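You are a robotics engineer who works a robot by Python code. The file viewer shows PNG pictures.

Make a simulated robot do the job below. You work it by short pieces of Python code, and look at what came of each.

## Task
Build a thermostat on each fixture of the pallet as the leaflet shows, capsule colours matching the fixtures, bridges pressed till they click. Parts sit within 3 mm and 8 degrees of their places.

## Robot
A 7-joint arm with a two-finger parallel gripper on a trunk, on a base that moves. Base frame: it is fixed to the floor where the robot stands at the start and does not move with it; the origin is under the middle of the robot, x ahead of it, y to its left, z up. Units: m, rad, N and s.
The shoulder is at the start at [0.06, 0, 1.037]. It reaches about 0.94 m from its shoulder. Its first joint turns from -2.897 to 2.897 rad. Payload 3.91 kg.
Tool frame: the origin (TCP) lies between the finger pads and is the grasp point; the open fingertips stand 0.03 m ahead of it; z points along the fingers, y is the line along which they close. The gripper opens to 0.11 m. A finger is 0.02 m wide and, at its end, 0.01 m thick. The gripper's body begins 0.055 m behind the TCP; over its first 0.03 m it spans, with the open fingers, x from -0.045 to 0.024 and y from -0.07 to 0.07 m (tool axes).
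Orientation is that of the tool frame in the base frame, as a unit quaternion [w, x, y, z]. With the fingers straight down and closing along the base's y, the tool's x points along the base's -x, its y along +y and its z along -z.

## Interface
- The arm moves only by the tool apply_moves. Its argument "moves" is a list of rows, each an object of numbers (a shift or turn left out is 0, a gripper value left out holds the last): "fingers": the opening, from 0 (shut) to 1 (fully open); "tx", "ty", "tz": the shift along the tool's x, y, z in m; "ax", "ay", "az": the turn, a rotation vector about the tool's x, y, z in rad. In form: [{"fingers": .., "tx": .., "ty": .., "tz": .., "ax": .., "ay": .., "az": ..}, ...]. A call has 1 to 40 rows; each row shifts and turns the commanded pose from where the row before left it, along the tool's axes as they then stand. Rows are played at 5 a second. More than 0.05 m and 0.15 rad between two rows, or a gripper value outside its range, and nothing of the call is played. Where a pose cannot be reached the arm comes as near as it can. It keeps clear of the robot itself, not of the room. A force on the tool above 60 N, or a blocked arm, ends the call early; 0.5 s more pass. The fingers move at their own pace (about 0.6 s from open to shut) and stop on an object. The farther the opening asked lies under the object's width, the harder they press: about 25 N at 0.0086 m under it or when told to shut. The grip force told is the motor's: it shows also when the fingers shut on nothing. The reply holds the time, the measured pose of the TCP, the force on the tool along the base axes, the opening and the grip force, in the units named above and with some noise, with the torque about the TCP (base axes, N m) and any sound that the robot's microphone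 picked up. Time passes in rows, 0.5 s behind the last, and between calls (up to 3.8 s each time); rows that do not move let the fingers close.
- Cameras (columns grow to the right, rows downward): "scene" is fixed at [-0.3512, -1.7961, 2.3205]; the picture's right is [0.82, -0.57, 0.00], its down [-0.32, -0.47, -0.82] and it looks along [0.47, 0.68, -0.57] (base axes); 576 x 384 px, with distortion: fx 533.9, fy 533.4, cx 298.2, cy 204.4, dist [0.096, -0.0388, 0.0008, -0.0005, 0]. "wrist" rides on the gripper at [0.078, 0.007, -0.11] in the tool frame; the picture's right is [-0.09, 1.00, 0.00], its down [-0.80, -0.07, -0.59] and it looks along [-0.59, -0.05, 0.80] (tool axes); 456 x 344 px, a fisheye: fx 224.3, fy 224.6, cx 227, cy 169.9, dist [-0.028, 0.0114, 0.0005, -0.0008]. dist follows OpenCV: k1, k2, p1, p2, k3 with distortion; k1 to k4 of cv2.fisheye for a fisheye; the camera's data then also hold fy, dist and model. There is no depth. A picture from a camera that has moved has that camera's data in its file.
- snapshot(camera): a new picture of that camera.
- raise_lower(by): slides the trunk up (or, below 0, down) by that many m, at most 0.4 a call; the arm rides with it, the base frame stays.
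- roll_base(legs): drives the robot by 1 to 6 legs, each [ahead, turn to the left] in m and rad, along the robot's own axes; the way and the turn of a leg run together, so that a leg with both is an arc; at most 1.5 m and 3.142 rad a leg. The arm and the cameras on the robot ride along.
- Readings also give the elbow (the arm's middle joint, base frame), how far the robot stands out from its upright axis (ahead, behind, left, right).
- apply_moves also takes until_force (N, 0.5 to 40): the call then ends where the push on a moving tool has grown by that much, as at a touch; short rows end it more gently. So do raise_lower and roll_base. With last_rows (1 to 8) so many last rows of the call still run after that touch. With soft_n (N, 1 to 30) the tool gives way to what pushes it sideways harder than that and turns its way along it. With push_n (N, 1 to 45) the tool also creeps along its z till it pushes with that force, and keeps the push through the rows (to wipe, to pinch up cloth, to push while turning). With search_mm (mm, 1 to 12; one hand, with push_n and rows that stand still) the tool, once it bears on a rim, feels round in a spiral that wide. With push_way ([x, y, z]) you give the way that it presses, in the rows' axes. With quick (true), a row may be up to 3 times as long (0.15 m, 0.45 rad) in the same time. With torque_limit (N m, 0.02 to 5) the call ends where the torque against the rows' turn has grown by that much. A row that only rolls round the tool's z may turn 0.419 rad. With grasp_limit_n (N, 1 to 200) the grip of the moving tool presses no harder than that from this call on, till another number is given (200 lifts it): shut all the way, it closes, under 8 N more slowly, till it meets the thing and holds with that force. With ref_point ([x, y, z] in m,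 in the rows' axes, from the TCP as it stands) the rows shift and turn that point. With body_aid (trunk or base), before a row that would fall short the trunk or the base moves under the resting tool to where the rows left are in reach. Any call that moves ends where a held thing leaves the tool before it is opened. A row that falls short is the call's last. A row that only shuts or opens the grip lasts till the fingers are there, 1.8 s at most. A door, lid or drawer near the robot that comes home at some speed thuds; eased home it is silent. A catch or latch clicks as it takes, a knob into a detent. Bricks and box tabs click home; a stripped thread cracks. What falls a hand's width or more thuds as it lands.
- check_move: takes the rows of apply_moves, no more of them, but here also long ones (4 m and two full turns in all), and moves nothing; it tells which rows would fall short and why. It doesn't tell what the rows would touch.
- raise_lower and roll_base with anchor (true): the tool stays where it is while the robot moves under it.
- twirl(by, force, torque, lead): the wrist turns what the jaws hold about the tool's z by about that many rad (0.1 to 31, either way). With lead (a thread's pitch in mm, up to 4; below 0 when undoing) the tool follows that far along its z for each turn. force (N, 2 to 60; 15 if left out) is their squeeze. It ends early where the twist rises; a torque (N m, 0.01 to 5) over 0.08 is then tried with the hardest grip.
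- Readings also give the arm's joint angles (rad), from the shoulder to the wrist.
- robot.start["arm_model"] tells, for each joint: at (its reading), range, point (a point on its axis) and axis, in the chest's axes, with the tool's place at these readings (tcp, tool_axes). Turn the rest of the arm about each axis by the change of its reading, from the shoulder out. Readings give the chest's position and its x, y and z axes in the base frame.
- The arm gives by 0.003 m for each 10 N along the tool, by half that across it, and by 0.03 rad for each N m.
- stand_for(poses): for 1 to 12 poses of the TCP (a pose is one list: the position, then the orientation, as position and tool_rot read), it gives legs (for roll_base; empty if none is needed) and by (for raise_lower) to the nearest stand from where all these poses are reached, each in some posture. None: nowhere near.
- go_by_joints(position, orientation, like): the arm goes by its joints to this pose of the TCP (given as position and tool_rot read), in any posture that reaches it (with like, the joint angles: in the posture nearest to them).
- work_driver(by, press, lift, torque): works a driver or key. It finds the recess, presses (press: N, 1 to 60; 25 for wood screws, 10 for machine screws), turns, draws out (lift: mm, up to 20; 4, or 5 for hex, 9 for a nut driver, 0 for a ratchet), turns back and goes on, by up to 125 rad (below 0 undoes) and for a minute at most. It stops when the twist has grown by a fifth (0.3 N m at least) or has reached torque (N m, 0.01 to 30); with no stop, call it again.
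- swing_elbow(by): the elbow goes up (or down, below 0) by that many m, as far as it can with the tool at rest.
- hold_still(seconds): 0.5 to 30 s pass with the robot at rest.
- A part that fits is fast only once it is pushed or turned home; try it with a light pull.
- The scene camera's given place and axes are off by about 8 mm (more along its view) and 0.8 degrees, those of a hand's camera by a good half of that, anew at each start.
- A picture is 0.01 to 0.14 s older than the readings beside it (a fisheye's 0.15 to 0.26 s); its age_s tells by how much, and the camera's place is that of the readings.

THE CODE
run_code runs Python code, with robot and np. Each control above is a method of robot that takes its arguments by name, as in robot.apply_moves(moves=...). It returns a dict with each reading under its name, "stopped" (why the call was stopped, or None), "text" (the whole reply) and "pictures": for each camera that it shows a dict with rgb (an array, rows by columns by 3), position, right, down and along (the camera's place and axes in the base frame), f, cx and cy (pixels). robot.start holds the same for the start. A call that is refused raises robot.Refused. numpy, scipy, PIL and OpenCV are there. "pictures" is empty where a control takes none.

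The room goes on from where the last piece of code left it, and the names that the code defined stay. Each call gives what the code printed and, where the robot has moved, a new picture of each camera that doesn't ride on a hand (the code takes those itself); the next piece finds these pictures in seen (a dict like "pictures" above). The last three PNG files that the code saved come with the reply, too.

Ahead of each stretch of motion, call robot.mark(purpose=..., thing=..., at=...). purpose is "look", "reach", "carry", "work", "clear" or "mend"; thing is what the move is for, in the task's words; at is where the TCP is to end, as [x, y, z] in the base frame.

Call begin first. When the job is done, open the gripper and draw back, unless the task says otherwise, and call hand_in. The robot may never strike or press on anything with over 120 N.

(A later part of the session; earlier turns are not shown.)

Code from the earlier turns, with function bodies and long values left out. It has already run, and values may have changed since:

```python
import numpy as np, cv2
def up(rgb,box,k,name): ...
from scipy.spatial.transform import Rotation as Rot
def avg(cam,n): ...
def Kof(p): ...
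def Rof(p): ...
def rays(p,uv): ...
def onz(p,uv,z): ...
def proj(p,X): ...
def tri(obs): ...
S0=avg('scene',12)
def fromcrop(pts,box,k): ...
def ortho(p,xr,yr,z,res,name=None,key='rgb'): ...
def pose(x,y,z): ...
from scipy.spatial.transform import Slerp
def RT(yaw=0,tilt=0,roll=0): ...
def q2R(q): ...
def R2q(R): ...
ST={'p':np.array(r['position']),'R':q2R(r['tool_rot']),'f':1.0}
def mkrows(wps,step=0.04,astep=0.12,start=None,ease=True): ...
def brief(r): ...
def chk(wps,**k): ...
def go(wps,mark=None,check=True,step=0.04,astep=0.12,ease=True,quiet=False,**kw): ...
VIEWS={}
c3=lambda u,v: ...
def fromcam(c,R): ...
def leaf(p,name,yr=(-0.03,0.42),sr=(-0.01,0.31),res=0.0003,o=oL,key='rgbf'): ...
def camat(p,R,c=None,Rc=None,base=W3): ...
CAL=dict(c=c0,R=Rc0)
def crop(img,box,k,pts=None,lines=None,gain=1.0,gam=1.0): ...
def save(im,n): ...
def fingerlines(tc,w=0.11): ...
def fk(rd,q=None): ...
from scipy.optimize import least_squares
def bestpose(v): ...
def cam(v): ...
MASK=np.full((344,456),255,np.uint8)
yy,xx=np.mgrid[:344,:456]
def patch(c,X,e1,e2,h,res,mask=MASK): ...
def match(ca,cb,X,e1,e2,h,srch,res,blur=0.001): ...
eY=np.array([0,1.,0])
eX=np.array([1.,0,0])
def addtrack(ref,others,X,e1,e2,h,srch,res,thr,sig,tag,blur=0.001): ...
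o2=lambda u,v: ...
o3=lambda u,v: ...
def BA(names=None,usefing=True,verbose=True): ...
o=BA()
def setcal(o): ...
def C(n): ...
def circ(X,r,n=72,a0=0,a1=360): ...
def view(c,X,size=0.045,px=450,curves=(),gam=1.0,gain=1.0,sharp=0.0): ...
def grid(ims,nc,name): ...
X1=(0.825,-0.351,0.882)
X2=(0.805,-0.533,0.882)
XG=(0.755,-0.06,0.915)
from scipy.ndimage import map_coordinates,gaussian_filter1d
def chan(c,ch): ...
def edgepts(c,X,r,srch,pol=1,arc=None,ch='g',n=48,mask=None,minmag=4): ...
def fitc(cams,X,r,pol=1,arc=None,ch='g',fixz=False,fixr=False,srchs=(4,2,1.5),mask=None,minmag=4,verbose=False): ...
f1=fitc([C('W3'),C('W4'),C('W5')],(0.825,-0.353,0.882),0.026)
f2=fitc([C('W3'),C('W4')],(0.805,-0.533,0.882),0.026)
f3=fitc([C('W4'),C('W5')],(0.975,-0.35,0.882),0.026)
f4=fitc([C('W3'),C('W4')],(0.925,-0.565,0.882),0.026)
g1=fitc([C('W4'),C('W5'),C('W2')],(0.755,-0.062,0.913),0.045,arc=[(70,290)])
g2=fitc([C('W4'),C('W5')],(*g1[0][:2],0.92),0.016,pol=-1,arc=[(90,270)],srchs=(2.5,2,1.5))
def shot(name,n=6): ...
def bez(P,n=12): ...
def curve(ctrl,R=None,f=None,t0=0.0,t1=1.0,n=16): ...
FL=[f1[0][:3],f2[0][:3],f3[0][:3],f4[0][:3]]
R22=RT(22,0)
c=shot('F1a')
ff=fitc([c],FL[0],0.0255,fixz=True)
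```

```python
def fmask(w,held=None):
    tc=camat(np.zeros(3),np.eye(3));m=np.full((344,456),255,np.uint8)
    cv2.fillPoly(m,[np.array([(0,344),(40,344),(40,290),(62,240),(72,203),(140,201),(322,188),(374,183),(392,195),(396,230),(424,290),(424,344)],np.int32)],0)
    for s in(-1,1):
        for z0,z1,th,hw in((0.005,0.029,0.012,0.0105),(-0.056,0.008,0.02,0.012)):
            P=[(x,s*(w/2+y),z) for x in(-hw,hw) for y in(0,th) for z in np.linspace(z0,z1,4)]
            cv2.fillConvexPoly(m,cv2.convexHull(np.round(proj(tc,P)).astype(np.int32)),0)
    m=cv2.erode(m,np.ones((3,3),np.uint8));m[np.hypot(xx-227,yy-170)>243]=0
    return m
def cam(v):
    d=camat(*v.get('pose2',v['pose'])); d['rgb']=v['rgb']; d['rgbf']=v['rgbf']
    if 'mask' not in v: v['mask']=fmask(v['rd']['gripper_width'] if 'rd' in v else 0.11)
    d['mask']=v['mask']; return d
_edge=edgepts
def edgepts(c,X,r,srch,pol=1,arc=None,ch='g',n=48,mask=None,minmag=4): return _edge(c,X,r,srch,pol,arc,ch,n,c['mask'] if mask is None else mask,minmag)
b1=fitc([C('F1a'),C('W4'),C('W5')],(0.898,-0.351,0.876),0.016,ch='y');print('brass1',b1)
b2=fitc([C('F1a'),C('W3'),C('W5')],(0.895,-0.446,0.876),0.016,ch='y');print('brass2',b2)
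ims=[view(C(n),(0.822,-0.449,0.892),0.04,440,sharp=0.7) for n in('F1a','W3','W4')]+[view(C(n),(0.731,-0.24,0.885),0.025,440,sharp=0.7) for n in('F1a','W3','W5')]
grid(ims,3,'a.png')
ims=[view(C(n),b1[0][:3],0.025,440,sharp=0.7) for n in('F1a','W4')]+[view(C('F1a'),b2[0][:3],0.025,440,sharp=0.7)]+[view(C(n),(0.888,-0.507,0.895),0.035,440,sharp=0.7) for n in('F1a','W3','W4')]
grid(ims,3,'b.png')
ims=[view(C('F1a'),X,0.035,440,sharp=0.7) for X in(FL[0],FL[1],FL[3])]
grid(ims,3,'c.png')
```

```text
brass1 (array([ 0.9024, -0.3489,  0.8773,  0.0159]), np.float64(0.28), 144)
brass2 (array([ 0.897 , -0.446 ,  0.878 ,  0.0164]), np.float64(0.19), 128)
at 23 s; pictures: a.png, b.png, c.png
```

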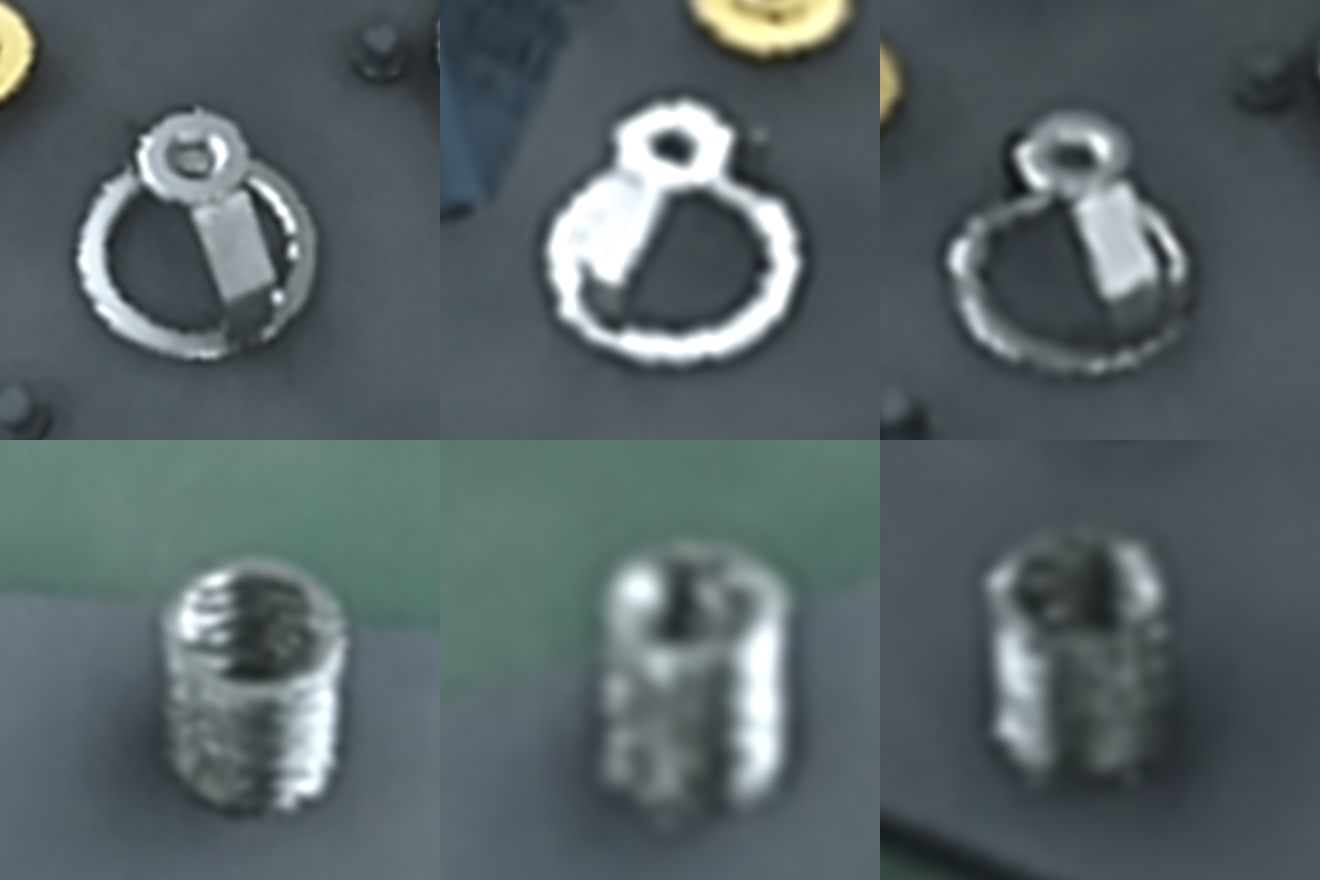

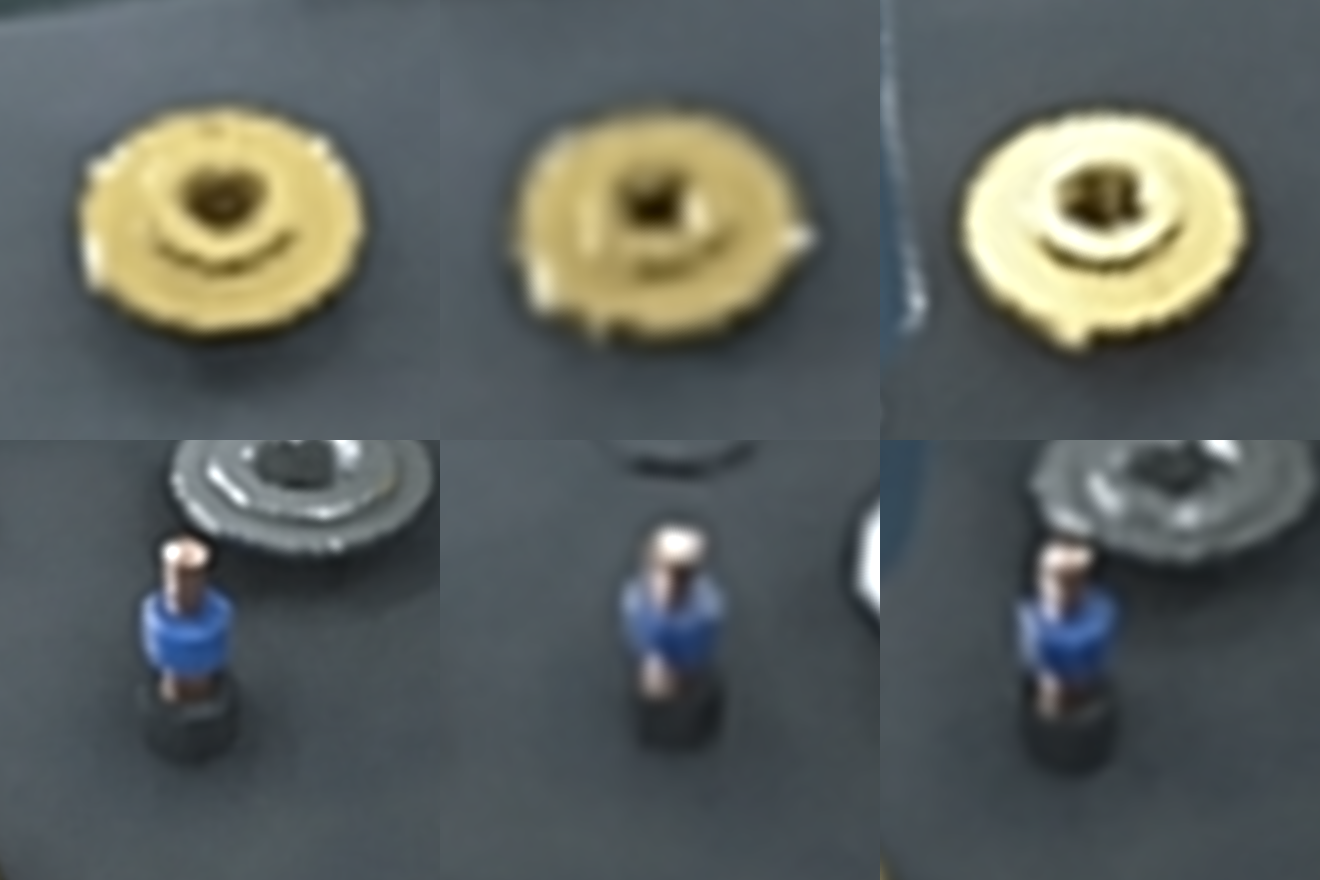

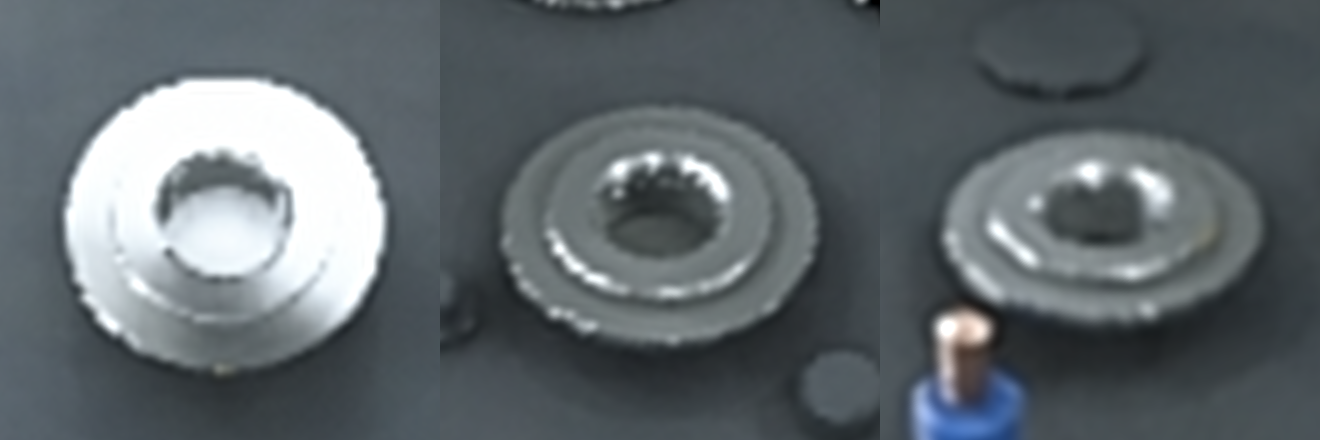

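```python
def off(name): return VIEWS[name]['pose'][0]-VIEWS[name]['cmd'][0]
def grip(f,mark=None,**kw):
    if mark: robot.mark(purpose=mark[0],thing=mark[1],at=[float(v) for v in ST['p']])
    r=robot.apply_moves(moves=[dict(fingers=f)],**kw);brief(r);ST['r']=r;ST['f']=f;return r
tg=np.array([0.8229,-0.3536,0.9075])-off('F1a')
go([(tg,None,0.58)],('reach','flange for the blue fixture'),step=0.02)
grip(0.0,grasp_limit_n=20)
c=shot('F1b')
ff=fitc([c],FL[0],0.0252,fixz=True);print(ff,VIEWS['F1b']['pose'][0])
save(crop(c['rgbf'],(150,70,310,210),7,lines=[proj(c,circ(FL[0],0.025))]+fingerlines(camat(np.zeros(3),np.eye(3)),ST['r']['gripper_width'])),'a.png')
```

```text
t 24.0 p [0.8225, -0.3536, 0.907] F [0.1, 0.5, 0.9] w 0.0646 g 0.0 q [0.061, 0.576, 0.131, 1.794, -0.099, 0.777, -0.274] chz 1.0366 None ["joints allow a turn about the tool's z of: [4.189, -3.491]"]
t 26.0 p [0.823, -0.3532, 0.9072] F [0.2, 0.4, -0.3] w 0.0 g 19.5 q [0.061, 0.576, 0.131, 1.792, -0.099, 0.778, -0.272] chz 1.0366 None ['mean force: [-0.06, -0.19, -0.11]', "joints allow a turn about the tool's z of: [4.189, -3.491]"]
F1b pose-cmd mm [1.6 1.  0.8] deg [ 0.04 -0.02  0.21]
(None, 9, 0) [ 0.8236 -0.3527  0.9072]
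at 26 s; pictures: scene, a.png
```

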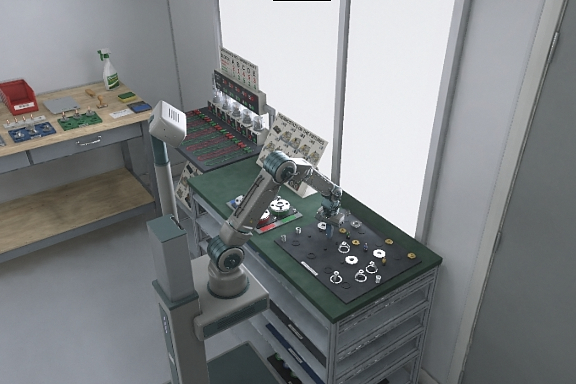

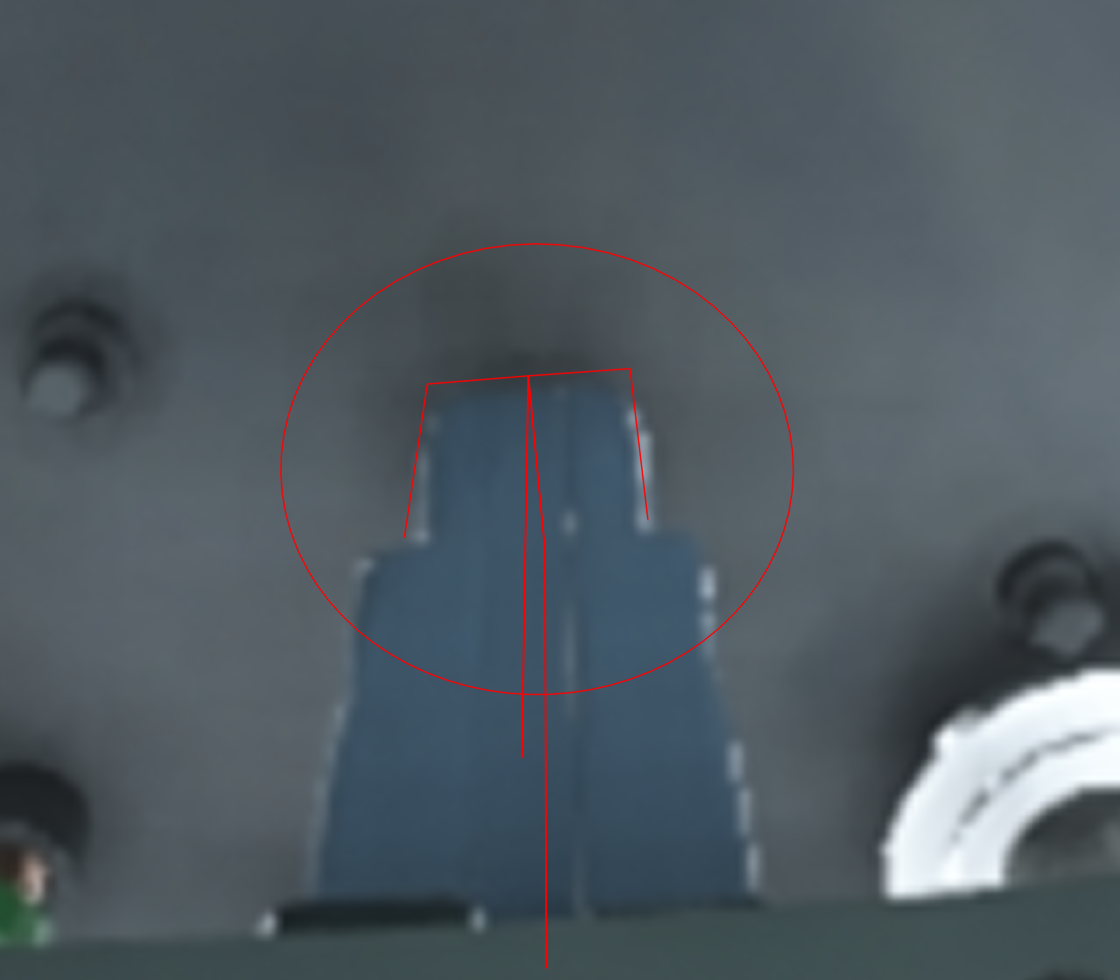

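```python
save(crop(c['rgbf'],(0,0,456,240),3),'a.png')
S1=avg('scene',8)
save(np.hstack([crop(S0['rgbf'],(290,200,400,290),7),crop(S1['rgbf'],(290,200,400,290),7)]),'b.png')
print(onz(c,fromcrop([(1090,870)],(150,70),7),0.884))
```

```text
[[ 0.8513 -0.2733  0.884 ]]
at 26 s; pictures: a.png, b.png
```

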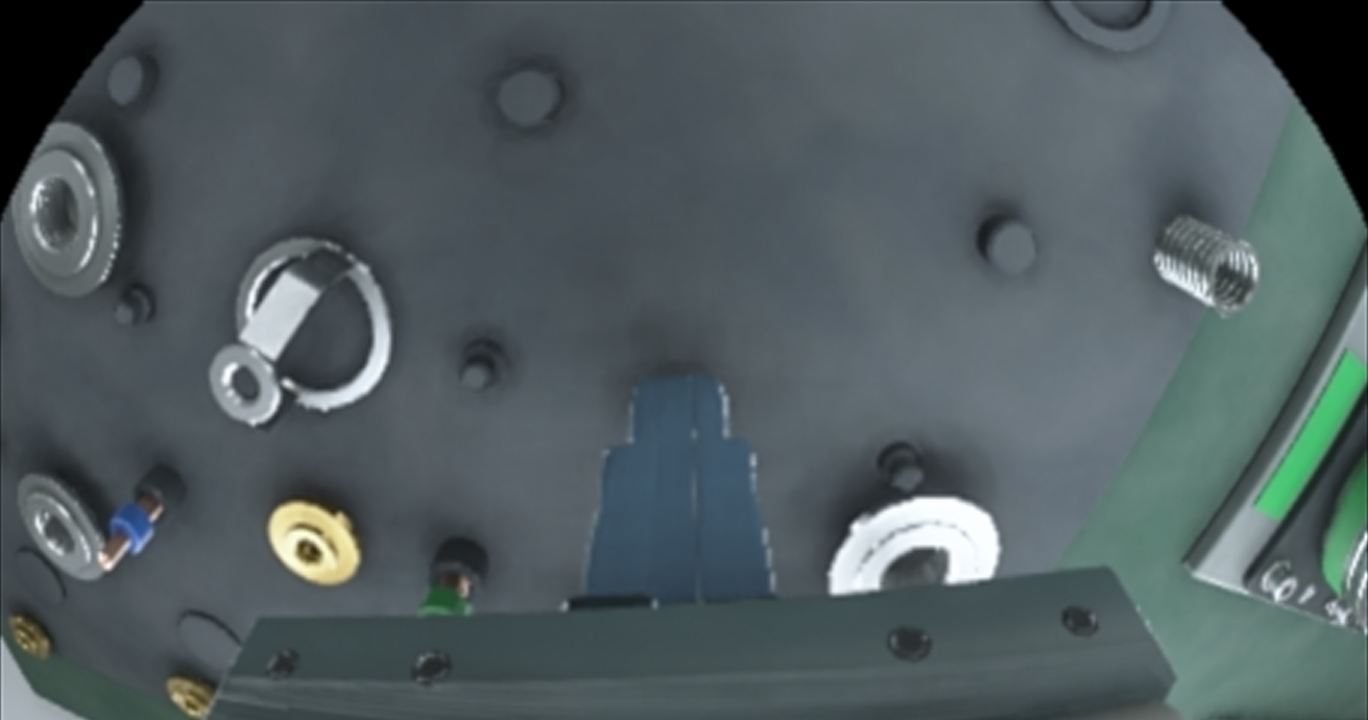

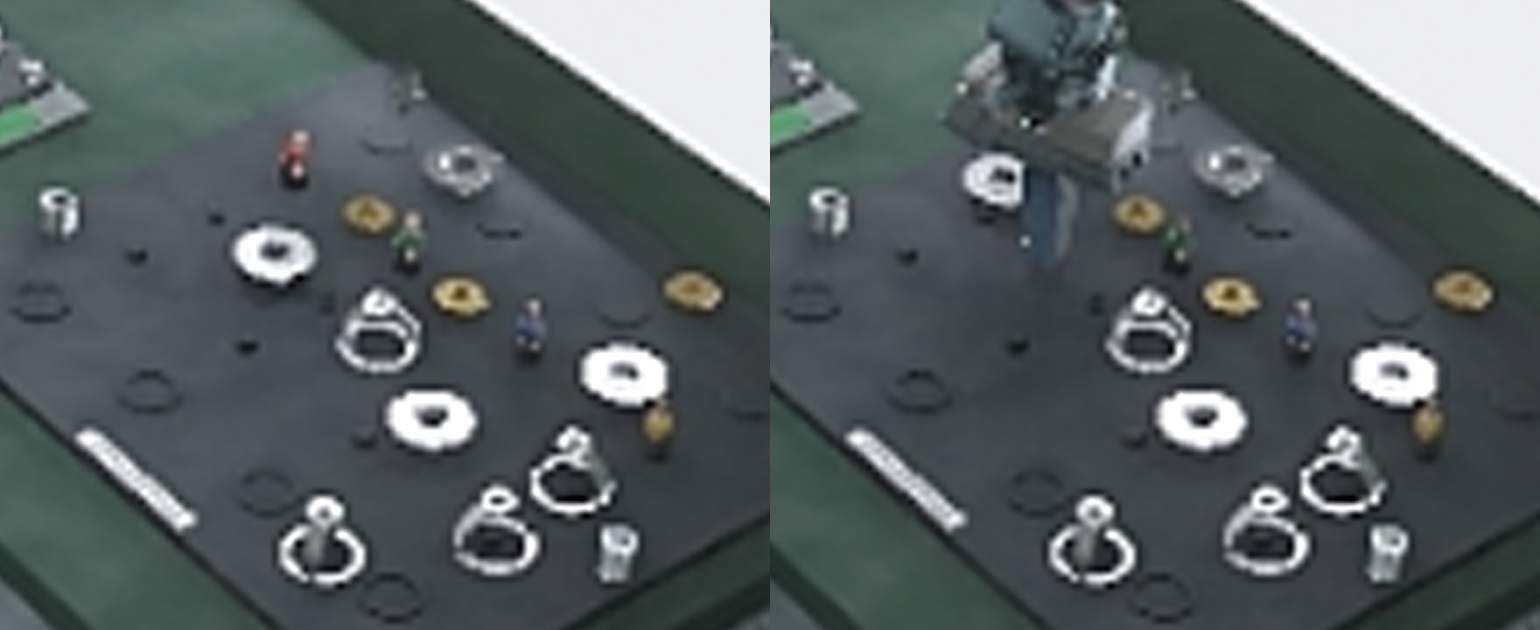

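```python
robot.mark(purpose='mend',thing='feel the tray height after the flange slipped out',at=[0.823,-0.353,0.897])
rows=[dict(tz=0.003,fingers=0),dict(tz=0.003)]+[dict(tz=0.001) for i in range(14)]
r=robot.apply_moves(moves=rows,until_force=2.5);brief(r);print(r['text'])
ST['r']=r;pf,_=fk(r);print(pf)
ST['p']=np.array([ST['p'][0],ST['p'][1],(pf[2]+r['position'][2])/2])
c=shot('T0')
save(crop(c['rgbf'],(0,0,456,240),3),'a.png')
```

```text
t 28.1 p [0.8236, -0.3527, 0.8986] F [1.1, 0.3, 0.5] w 0.0 g 19.3 q [0.059, 0.592, 0.127, 1.798, -0.103, 0.759, -0.271] chz 1.0366 stopped in row 8: the force on the tool changed by as much as was asked; the commanded pose now lies on the row's line, as far along as the tool got ["joints allow a turn about the tool's z of: [4.189, -3.491]", "stopped in row 8: the force on the tool changed by as much as was asked; the commanded pose now lies on the row's line, as far along as the tool got"]
t: 28.1
position: [0.8236, -0.3527, 0.8986]
tool_rot: [0.0, -0.193, 0.981, -0.001]
wrist_force: [1.1, 0.3, 0.5]
moment: [-0.02, -0.03, 0.03]
gripper_width: 0.0
finger_force: 19.3
joint angles: [0.059, 0.592, 0.127, 1.798, -0.103, 0.759, -0.271]
elbow: [0.5575, -0.3833, 1.3305]
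joints allow a turn about the tool's z of: [4.189, -3.491]
trunk travel left (down, up): [-0.482, 0.128]
robot x, y, heading: [0.2557, -0.3696, -0.004]
stands out: [0.62, 0.258, 0.258, 0.258]
chest position: [0.2545, -0.3692, 1.0366]
chest axes: [[1.0, -0.0057, -0.0001], [0.0057, 1.0, -0.0001], [0.0001, 0.0001, 1.0]]
stopped in row 8: the force on the tool changed by as much as was asked; the commanded pose now lies on the row's line, as far along as the tool got
[ 0.8238 -0.3534  0.8977]
T0 pose-cmd mm [ 1.8  0.5 -0.6] deg [-0.02  0.    0.19]
at 28 s; pictures: scene, a.png
```

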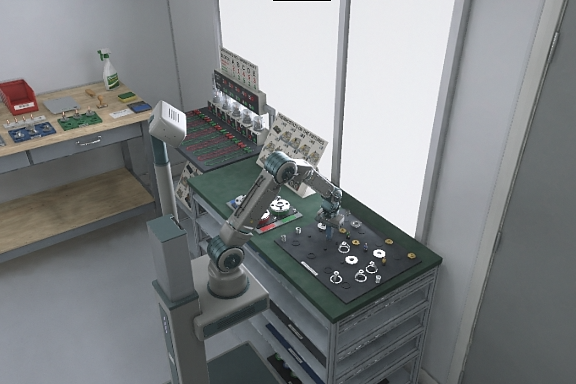

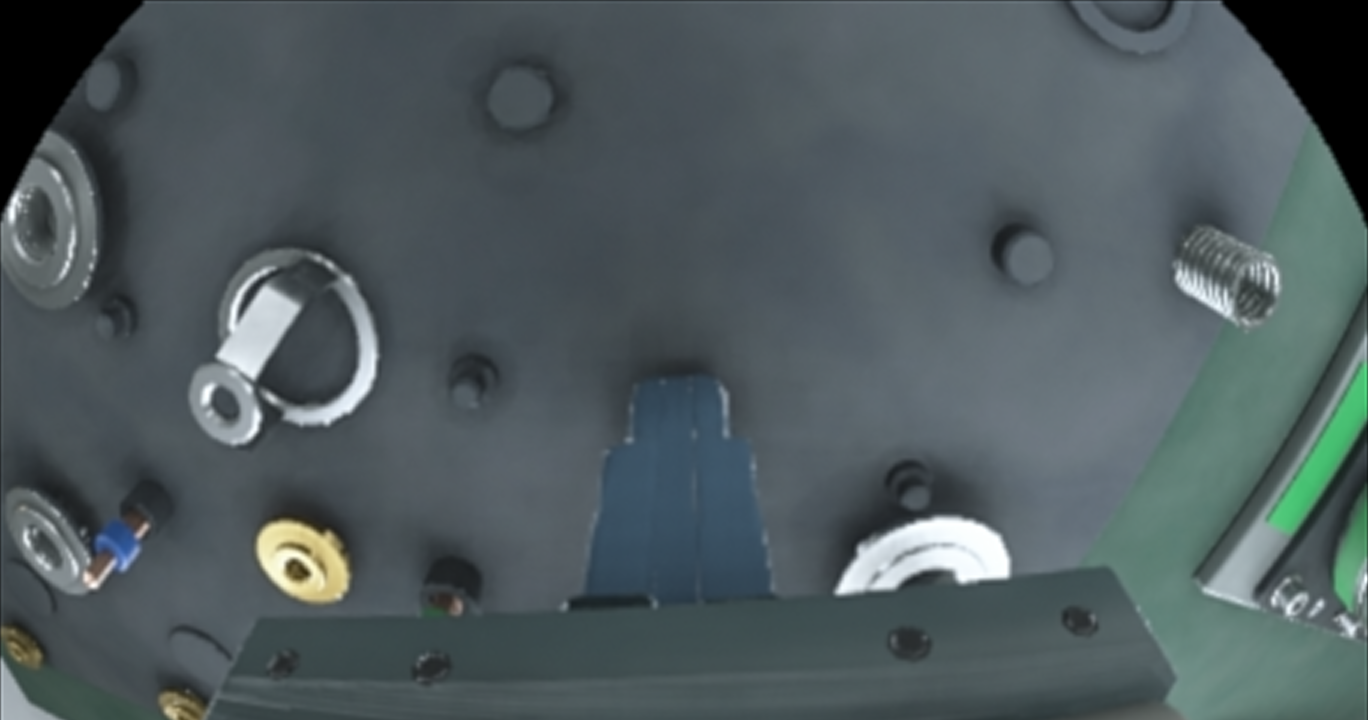

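```python
ST['p'][2]=0.897
go(curve([(0.822,-0.353,0.97),(0.845,-0.28,0.965),(0.851,-0.273,0.955)],RT(5,0),0.58,t0=0.2),('mend','flange that slipped aside',(0.851,-0.273,0.903)))
c=shot('F1c')
ff=fitc([c],(0.851,-0.273,0.884),0.0252,fixz=True,srchs=(6,3,1.5));print(ff,fitc([c,C('T0'),C('F1b')],ff[0][:3],0.0252))
save(crop(c['rgbf'],(0,0,456,220),3,lines=[proj(c,circ(ff[0][:3],0.025))]),'a.png')
```

```text
t 29.5 p [0.8522, -0.2724, 0.9567] F [0.1, 0.3, 0.1] w 0.0634 g 0.1 q [-0.133, 0.581, 0.077, 1.611, -0.056, 0.953, 0.138] chz 1.0366 None ["joints allow a turn about the tool's z of: [3.665, -3.84]"]
F1c pose-cmd mm [1.1 0.8 1.7] deg [-0.2  -0.03 -0.1 ]
(array([ 0.8469, -0.2769,  0.884 ,  0.0253]), np.float64(0.19), 48) (array([ 0.8465, -0.2769,  0.8849,  0.0252]), np.float64(0.26), 85)
at 29 s; pictures: scene, a.png
```

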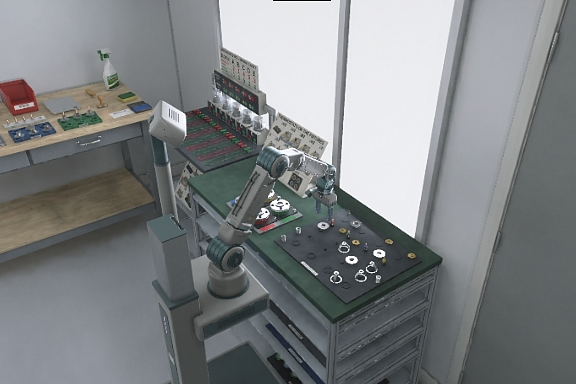

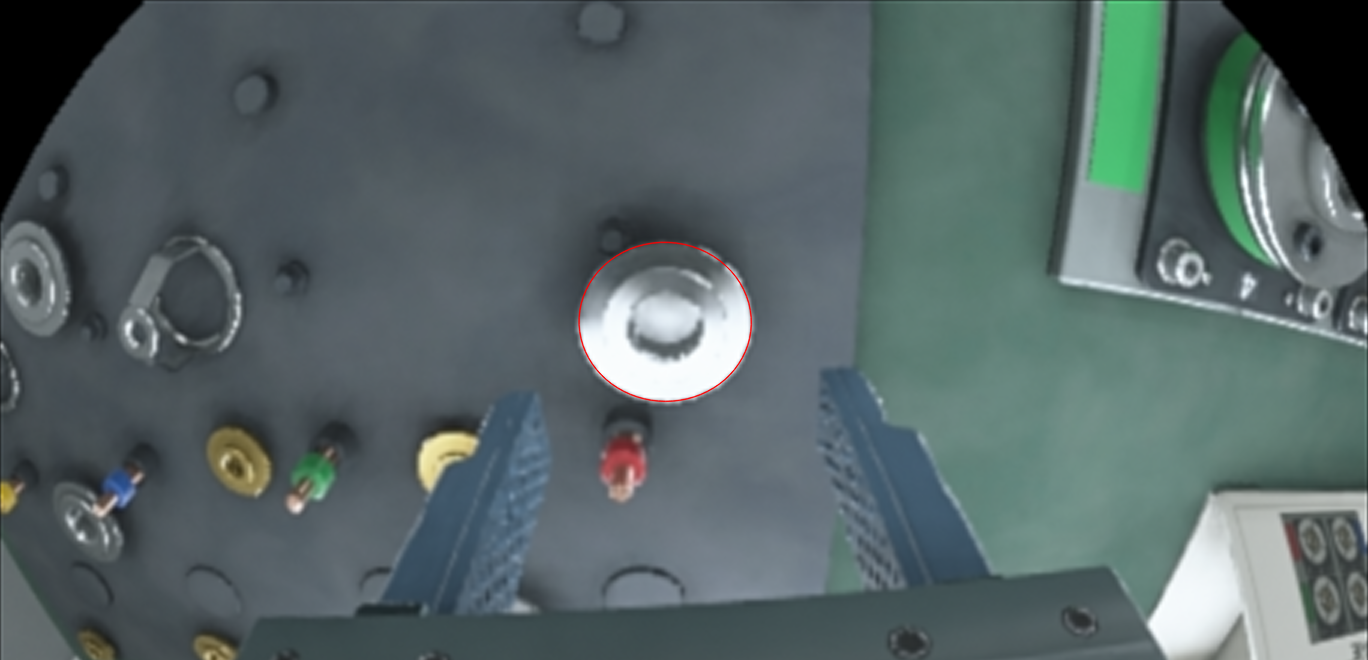

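```python
tg=np.array([0.8469,-0.2769,0.902])-np.array([0.0012,0.0006,0.001])
go([(tg,None,0.55)],('mend','grip the flange again, deeper'),step=0.02)
c=shot('F1d',4)
print(fitc([c],ff[0][:3],0.0252,fixz=True),VIEWS['F1d']['pose'][0],fitc([c,C('F1c')],ff[0][:3],0.0252))
save(crop(c['rgbf'],(150,70,310,210),7,lines=[proj(c,circ(ff[0][:3],0.025))]),'a.png')
```

```text
t 30.7 p [0.8476, -0.2769, 0.9027] F [0.0, -0.3, 1.2] w 0.0603 g 0.0 q [-0.129, 0.644, 0.07, 1.672, -0.063, 0.827, 0.136] chz 1.0366 None ["joints allow a turn about the tool's z of: [3.665, -3.84]"]
F1d pose-cmd mm [1.6 0.6 2.4] deg [-0.23 -0.07 -0.17]
(array([ 0.8478, -0.2767,  0.884 ,  0.0253]), np.float64(0.19), 45) [ 0.8473 -0.2769  0.9034] (array([ 0.8454, -0.2768,  0.8881,  0.0246]), np.float64(0.2), 91)
at 31 s; pictures: scene, a.png
```

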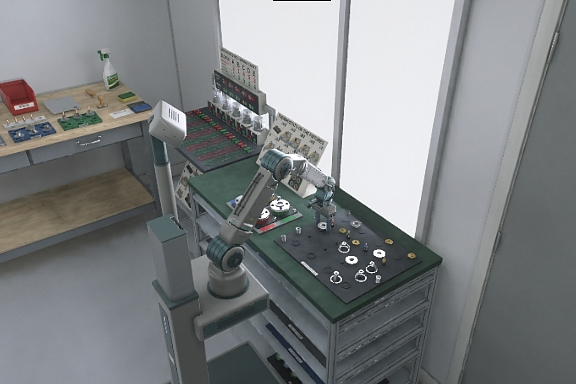

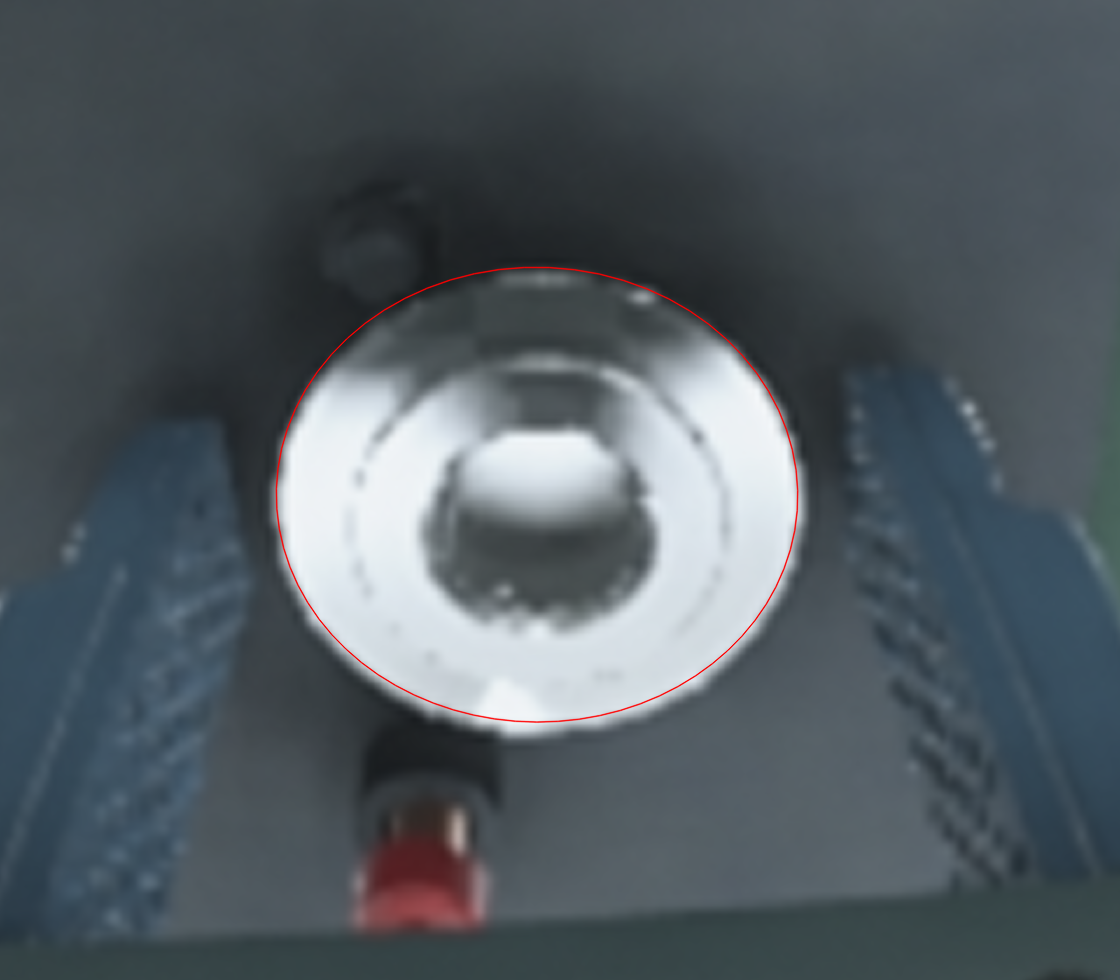

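```python
grip(0.0,('mend','grip the flange again, deeper'),grasp_limit_n=6)
c=shot('F1e',4)
print(fitc([c],ff[0][:3],0.0252,fixz=True),VIEWS['F1e']['pose'][0])
save(crop(c['rgbf'],(150,70,310,210),7,lines=[proj(c,circ(ff[0][:3],0.025))]),'a.png')
```

```text
t 31.8 p [0.8475, -0.2773, 0.9022] F [0.5, -0.1, 0.5] w 0.0482 g 5.2 q [-0.126, 0.644, 0.072, 1.677, -0.059, 0.82, 0.133] chz 1.0366 None ['mean force: [0.15, -0.09, -0.32]', "joints allow a turn about the tool's z of: [3.665, -3.84]"]
F1e pose-cmd mm [1.9 0.6 1. ] deg [ 0.01 -0.27 -0.13]
(array([ 0.8475, -0.2768,  0.884 ,  0.0252]), np.float64(0.18), 30) [ 0.8476 -0.2769  0.902 ]
at 32 s; pictures: scene, a.png
```

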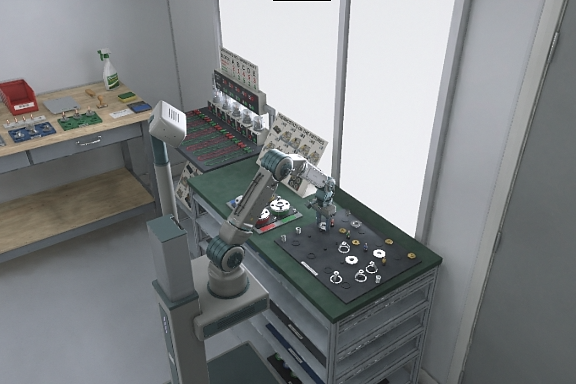

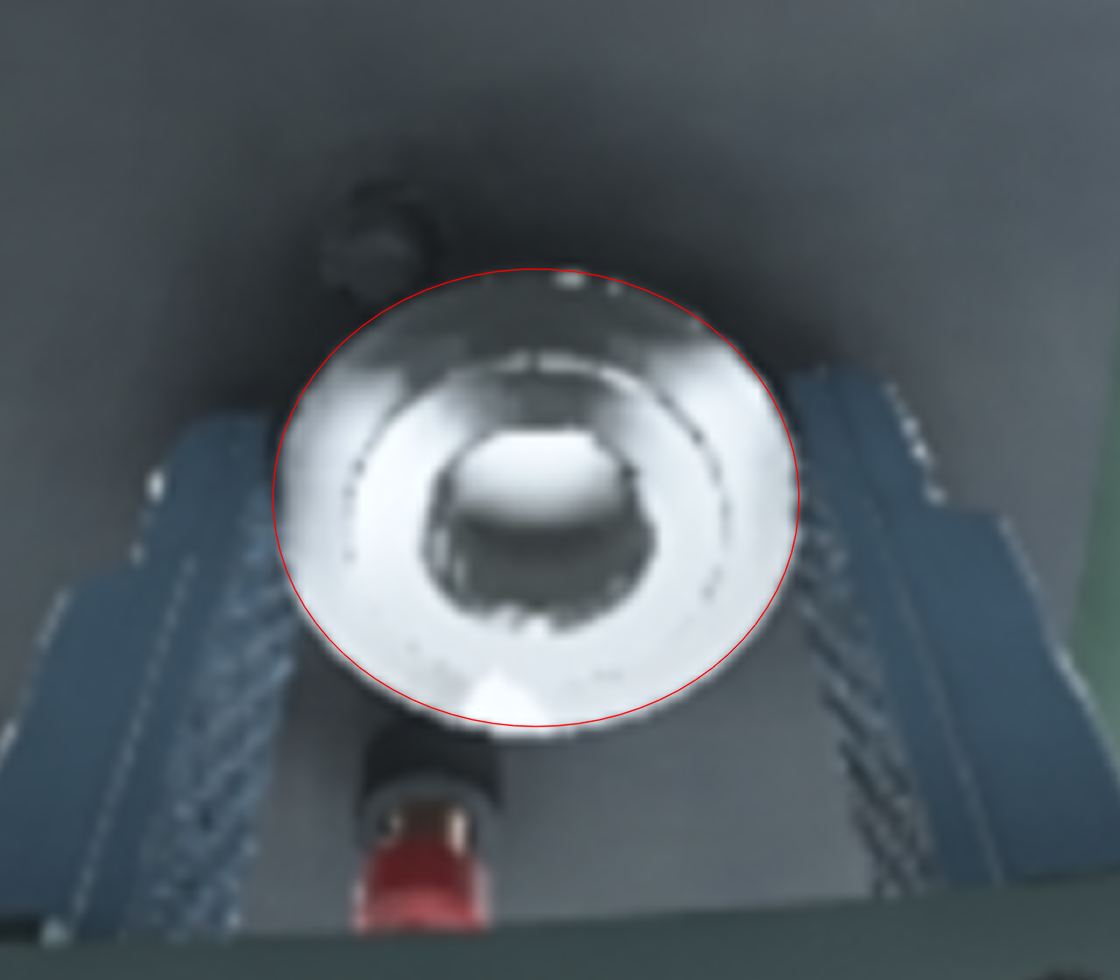

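```python
FX={'g':np.array([0.7532,-0.0621])}
for k,X in dict(y=(0.75,0.066),b=(0.637,0.062),r=(0.64,-0.066)).items():
    o=fitc([C('W5')],(*X,0.9115),0.0452,fixz=True,fixr=True,arc=[(70,290)],pol=0,srchs=(6,3,1.5));print(k,o);FX[k]=o[0][:2]
def intool(name,X): p,R=VIEWS[name].get('pose2',VIEWS[name]['pose']); return R.T@(np.array(X)-p)
HELD=intool('F1e',(0.8475,-0.2768,0.884));print(HELD)
hov=np.r_[FX['b']+0.018*np.array([np.cos(.384),np.sin(.384)]),0.995]
p=ST['p']
go([(p+[0,0,0.012],None,None)]+curve([p+[0,0,0.12],hov+[0.03,-0.08,0.03],hov],R22,t0=0.15)[1:],('carry','flange to the blue fixture',(*FX['b'],0.942)))
c=shot('P1a')
save(crop(c['rgbf'],(0,0,456,220),3,lines=[proj(c,circ((*FX[k],z),r)) for k in FX for z,r in((0.9115,0.045),(0.919,0.0155))]),'a.png')
```

```text
y (array([0.7497, 0.0655, 0.9115, 0.0452]), np.float64(0.21), 22)
b (array([0.6354, 0.0631, 0.9115, 0.0452]), np.float64(0.12), 17)
r (array([ 0.6386, -0.0648,  0.9115,  0.0452]), np.float64(0.18), 18)
[0.0002 0.0001 0.018 ]
t 35.0 p [0.654, 0.0705, 0.9964] F [0.8, 0.3, -0.3] w 0.0482 g 5.1 q [-0.752, 0.567, 0.244, 1.527, -0.154, 1.066, 0.648] chz 1.0366 None ["joints allow a turn about the tool's z of: [3.142, -4.189]"]
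P1a pose-cmd mm [2.2 0.8 0.6] deg [-0.18 -0.19 -0.12]
at 35 s; pictures: scene, a.png
```

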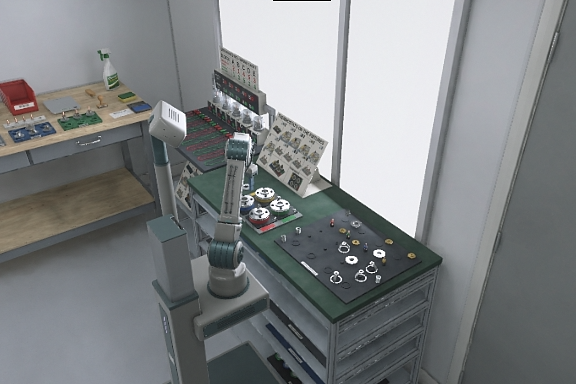

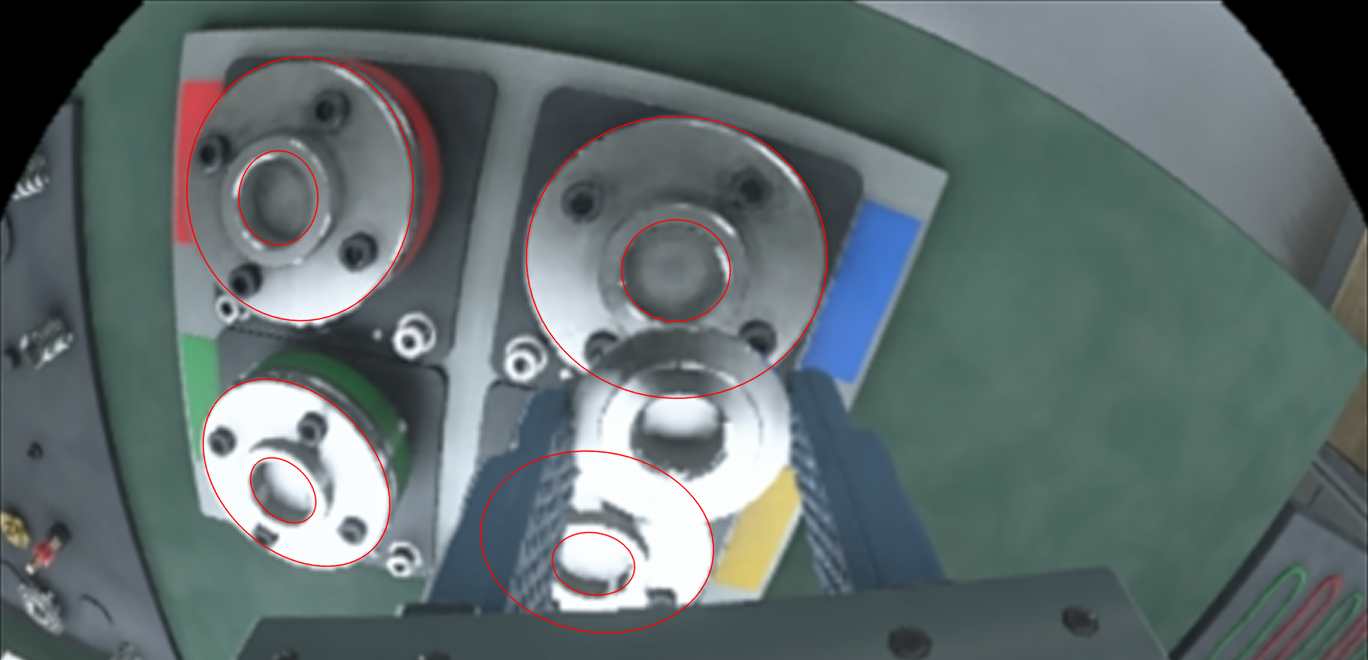

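```python
def heldmask(c,name,circles):
    p,R=VIEWS[name]['pose'];m=VIEWS[name]['mask'];tc=camat(np.zeros(3),np.eye(3))
    for X,r in circles: cv2.fillConvexPoly(m,cv2.convexHull(np.round(proj(tc,circ(X,r))).astype(np.int32)),0)
tcam=lambda v:dict(camat(np.zeros(3),np.eye(3)),rgbf=v['rgbf'],mask=fmask(v['rd']['gripper_width']))
heldmask(c,'P1a',[(HELD,0.027)])
c=C('P1a')
o1=fitc([c],(*FX['b'],0.9115),0.045,fixz=True,pol=1,srchs=(2,1.5));print(o1)
o2_=fitc([c],(*FX['b'],0.919),0.021,fixz=True,pol=1,srchs=(1.5,1.2),minmag=2);print(o2_)
o3_=fitc([c],(*FX['b'],0.919),0.0155,fixz=True,pol=-1,srchs=(1.5,1.2),minmag=2);print(o3_)
def blob(c,X,r=0.005,n=3):
    X=np.array(X,float)
    for i in range(n):
        A,m=patch(c,X,eX,eY,r*1.9,0.0002,c['mask'])
        k=A.shape[0]//2;yy,xx=np.mgrid[-k:k+1,-k:k+1]*0.0002;rr=np.hypot(xx,yy)
        if m[rr<r*1.5].min()==0: return None
        bg=np.percentile(A[(rr>r*1.4)&(rr<r*1.9)],40);lo=np.percentile(A[rr<r*1.2],35)
        w=np.clip((0.3*lo+0.7*bg-A)/(0.4*(bg-lo)+1e-6),0,1)*(rr<r*1.55)
        X=X+np.array([(w*xx).sum(),(w*yy).sum(),0])/w.sum()
    return X
def screws(k,z=0.914,rad=0.0335,a0=-22): 
    a=np.radians(a0+np.arange(4)*90);return np.c_[FX[k][0]+rad*np.cos(a),FX[k][1]+rad*np.sin(a),np.full(4,z)]
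for k in FX:
    for i,X in enumerate(screws(k)):
        obs={}
        for n in('W4','W5','P1a'):
            b=blob(C(n),X)
            if b is not None: obs[n]=proj(C(n),b)[0]
        if len(obs)>1:
            t=tri([(C(n),u) for n,u in obs.items()]);print(k,i,t[0],((t[0]-X)*1000).round(1),list(obs),np.abs(t[1]).max())
grid([view(c,(*FX['b'],0.915),0.05,700,sharp=0.7,curves=cs) for cs in([],[circ(o[0][:3],o[0][3]) for o in(o1,o2_,o3_)])],2,'a.png')
```

```text
(array([0.6363, 0.0626, 0.9115, 0.045 ]), np.float64(0.23), 35)
(array([0.6357, 0.063 , 0.919 , 0.0206]), np.float64(0.16), 29)
(array([0.6365, 0.0627, 0.919 , 0.0152]), np.float64(0.21), 34)
g 0 [ 0.7834 -0.0756  0.9155] [-0.9 -1.   1.5] ['W4', 'W5', 'P1a'] 1.0
g 1 [ 0.766  -0.0314  0.9158] [ 0.2 -0.4  1.8] ['W4', 'W5', 'P1a'] 0.7
g 2 [ 0.7227 -0.0492  0.9142] [0.6 0.4 0.2] ['W4', 'W5', 'P1a'] 0.8
g 3 [ 0.7396 -0.093   0.9145] [-1.   0.1  0.5] ['W4', 'W5', 'P1a'] 0.6
y 0 [0.7801 0.0523 0.9141] [-0.7 -0.6  0.1] ['W4', 'W5'] 0.1
r 0 [ 0.6684 -0.0773  0.9166] [-1.3  0.1  2.6] ['W5', 'P1a'] 0.4
at 35 s; pictures: a.png
```

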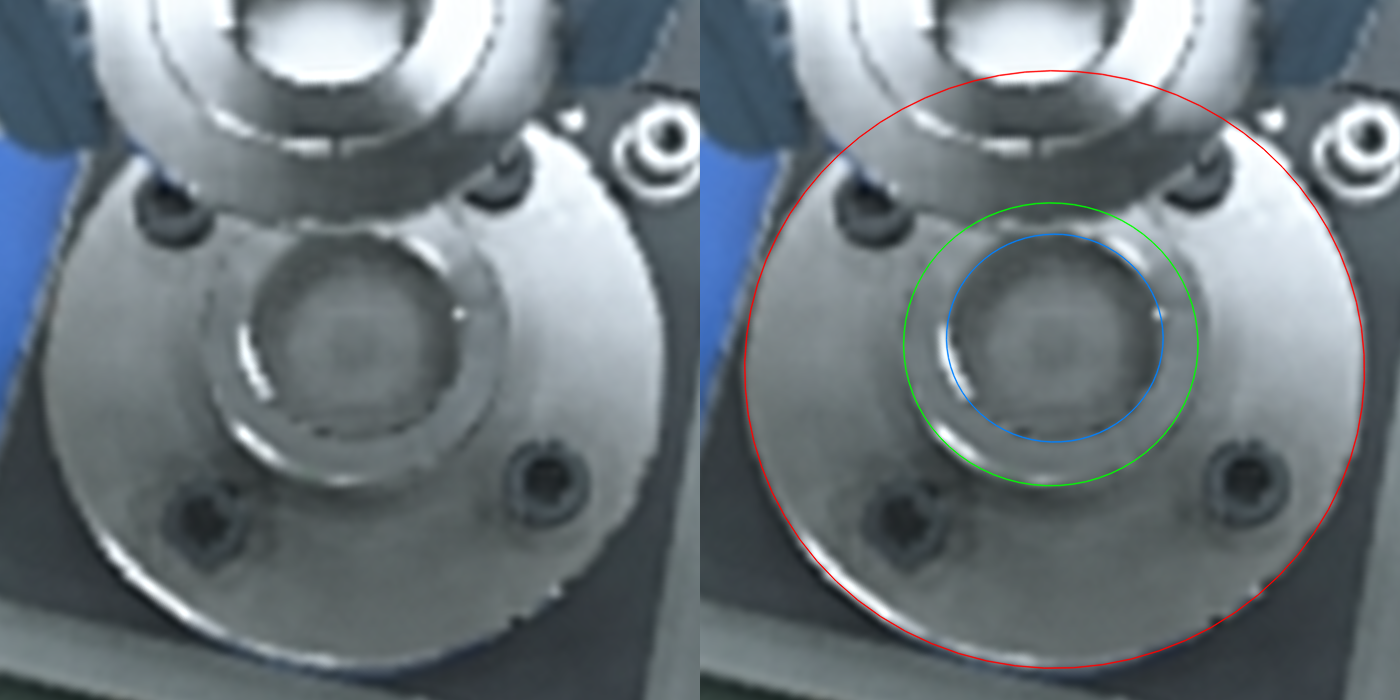

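```python
FX['b']=np.array([0.6361,0.0627])
def aim(X,held,R,offs): return np.array(X)-R@held-offs
tg=aim((*FX['b'],0.939),HELD,R22,off('P1a'))
go(curve([tg+[0,0,0.02],tg]),('carry','flange to the blue fixture',(*FX['b'],0.942)),step=0.02)
c=shot('P1b');heldmask(c,'P1b',[(HELD,0.027)]);c=C('P1b')
o1=fitc([c],(*FX['b'],0.9115),0.045,fixz=True,fixr=True,pol=1,srchs=(2,1.5));print(o1)
p,R=VIEWS['P1b']['pose'];print('held at',p+R@HELD,fitc([tcam(VIEWS['P1b'])],HELD,0.0252,fixz=True,srchs=(2,1.5)))
save(crop(c['rgbf'],(130,40,330,210),6,lines=[proj(c,circ(o1[0][:3],0.045)),proj(c,circ(p+R@HELD,0.025))]),'a.png')
```

```text
t 36.1 p [0.636, 0.064, 0.9562] F [-0.1, 0.4, 0.5] w 0.0482 g 5.3 q [-0.77, 0.574, 0.239, 1.639, -0.164, 0.948, 0.681] chz 1.0366 None ["joints allow a turn about the tool's z of: [3.142, -4.363]"]
P1b pose-cmd mm [ 1.   2.  -0.6] deg [-0.11 -0.17 -0.13]
(array([0.6356, 0.0629, 0.9115, 0.045 ]), np.float64(0.26), 22)
held at [0.6349 0.0639 0.9378] (array([ 0.0003, -0.0003,  0.018 ,  0.0256]), np.float64(0.3), 24)
at 36 s; pictures: scene, a.png
```

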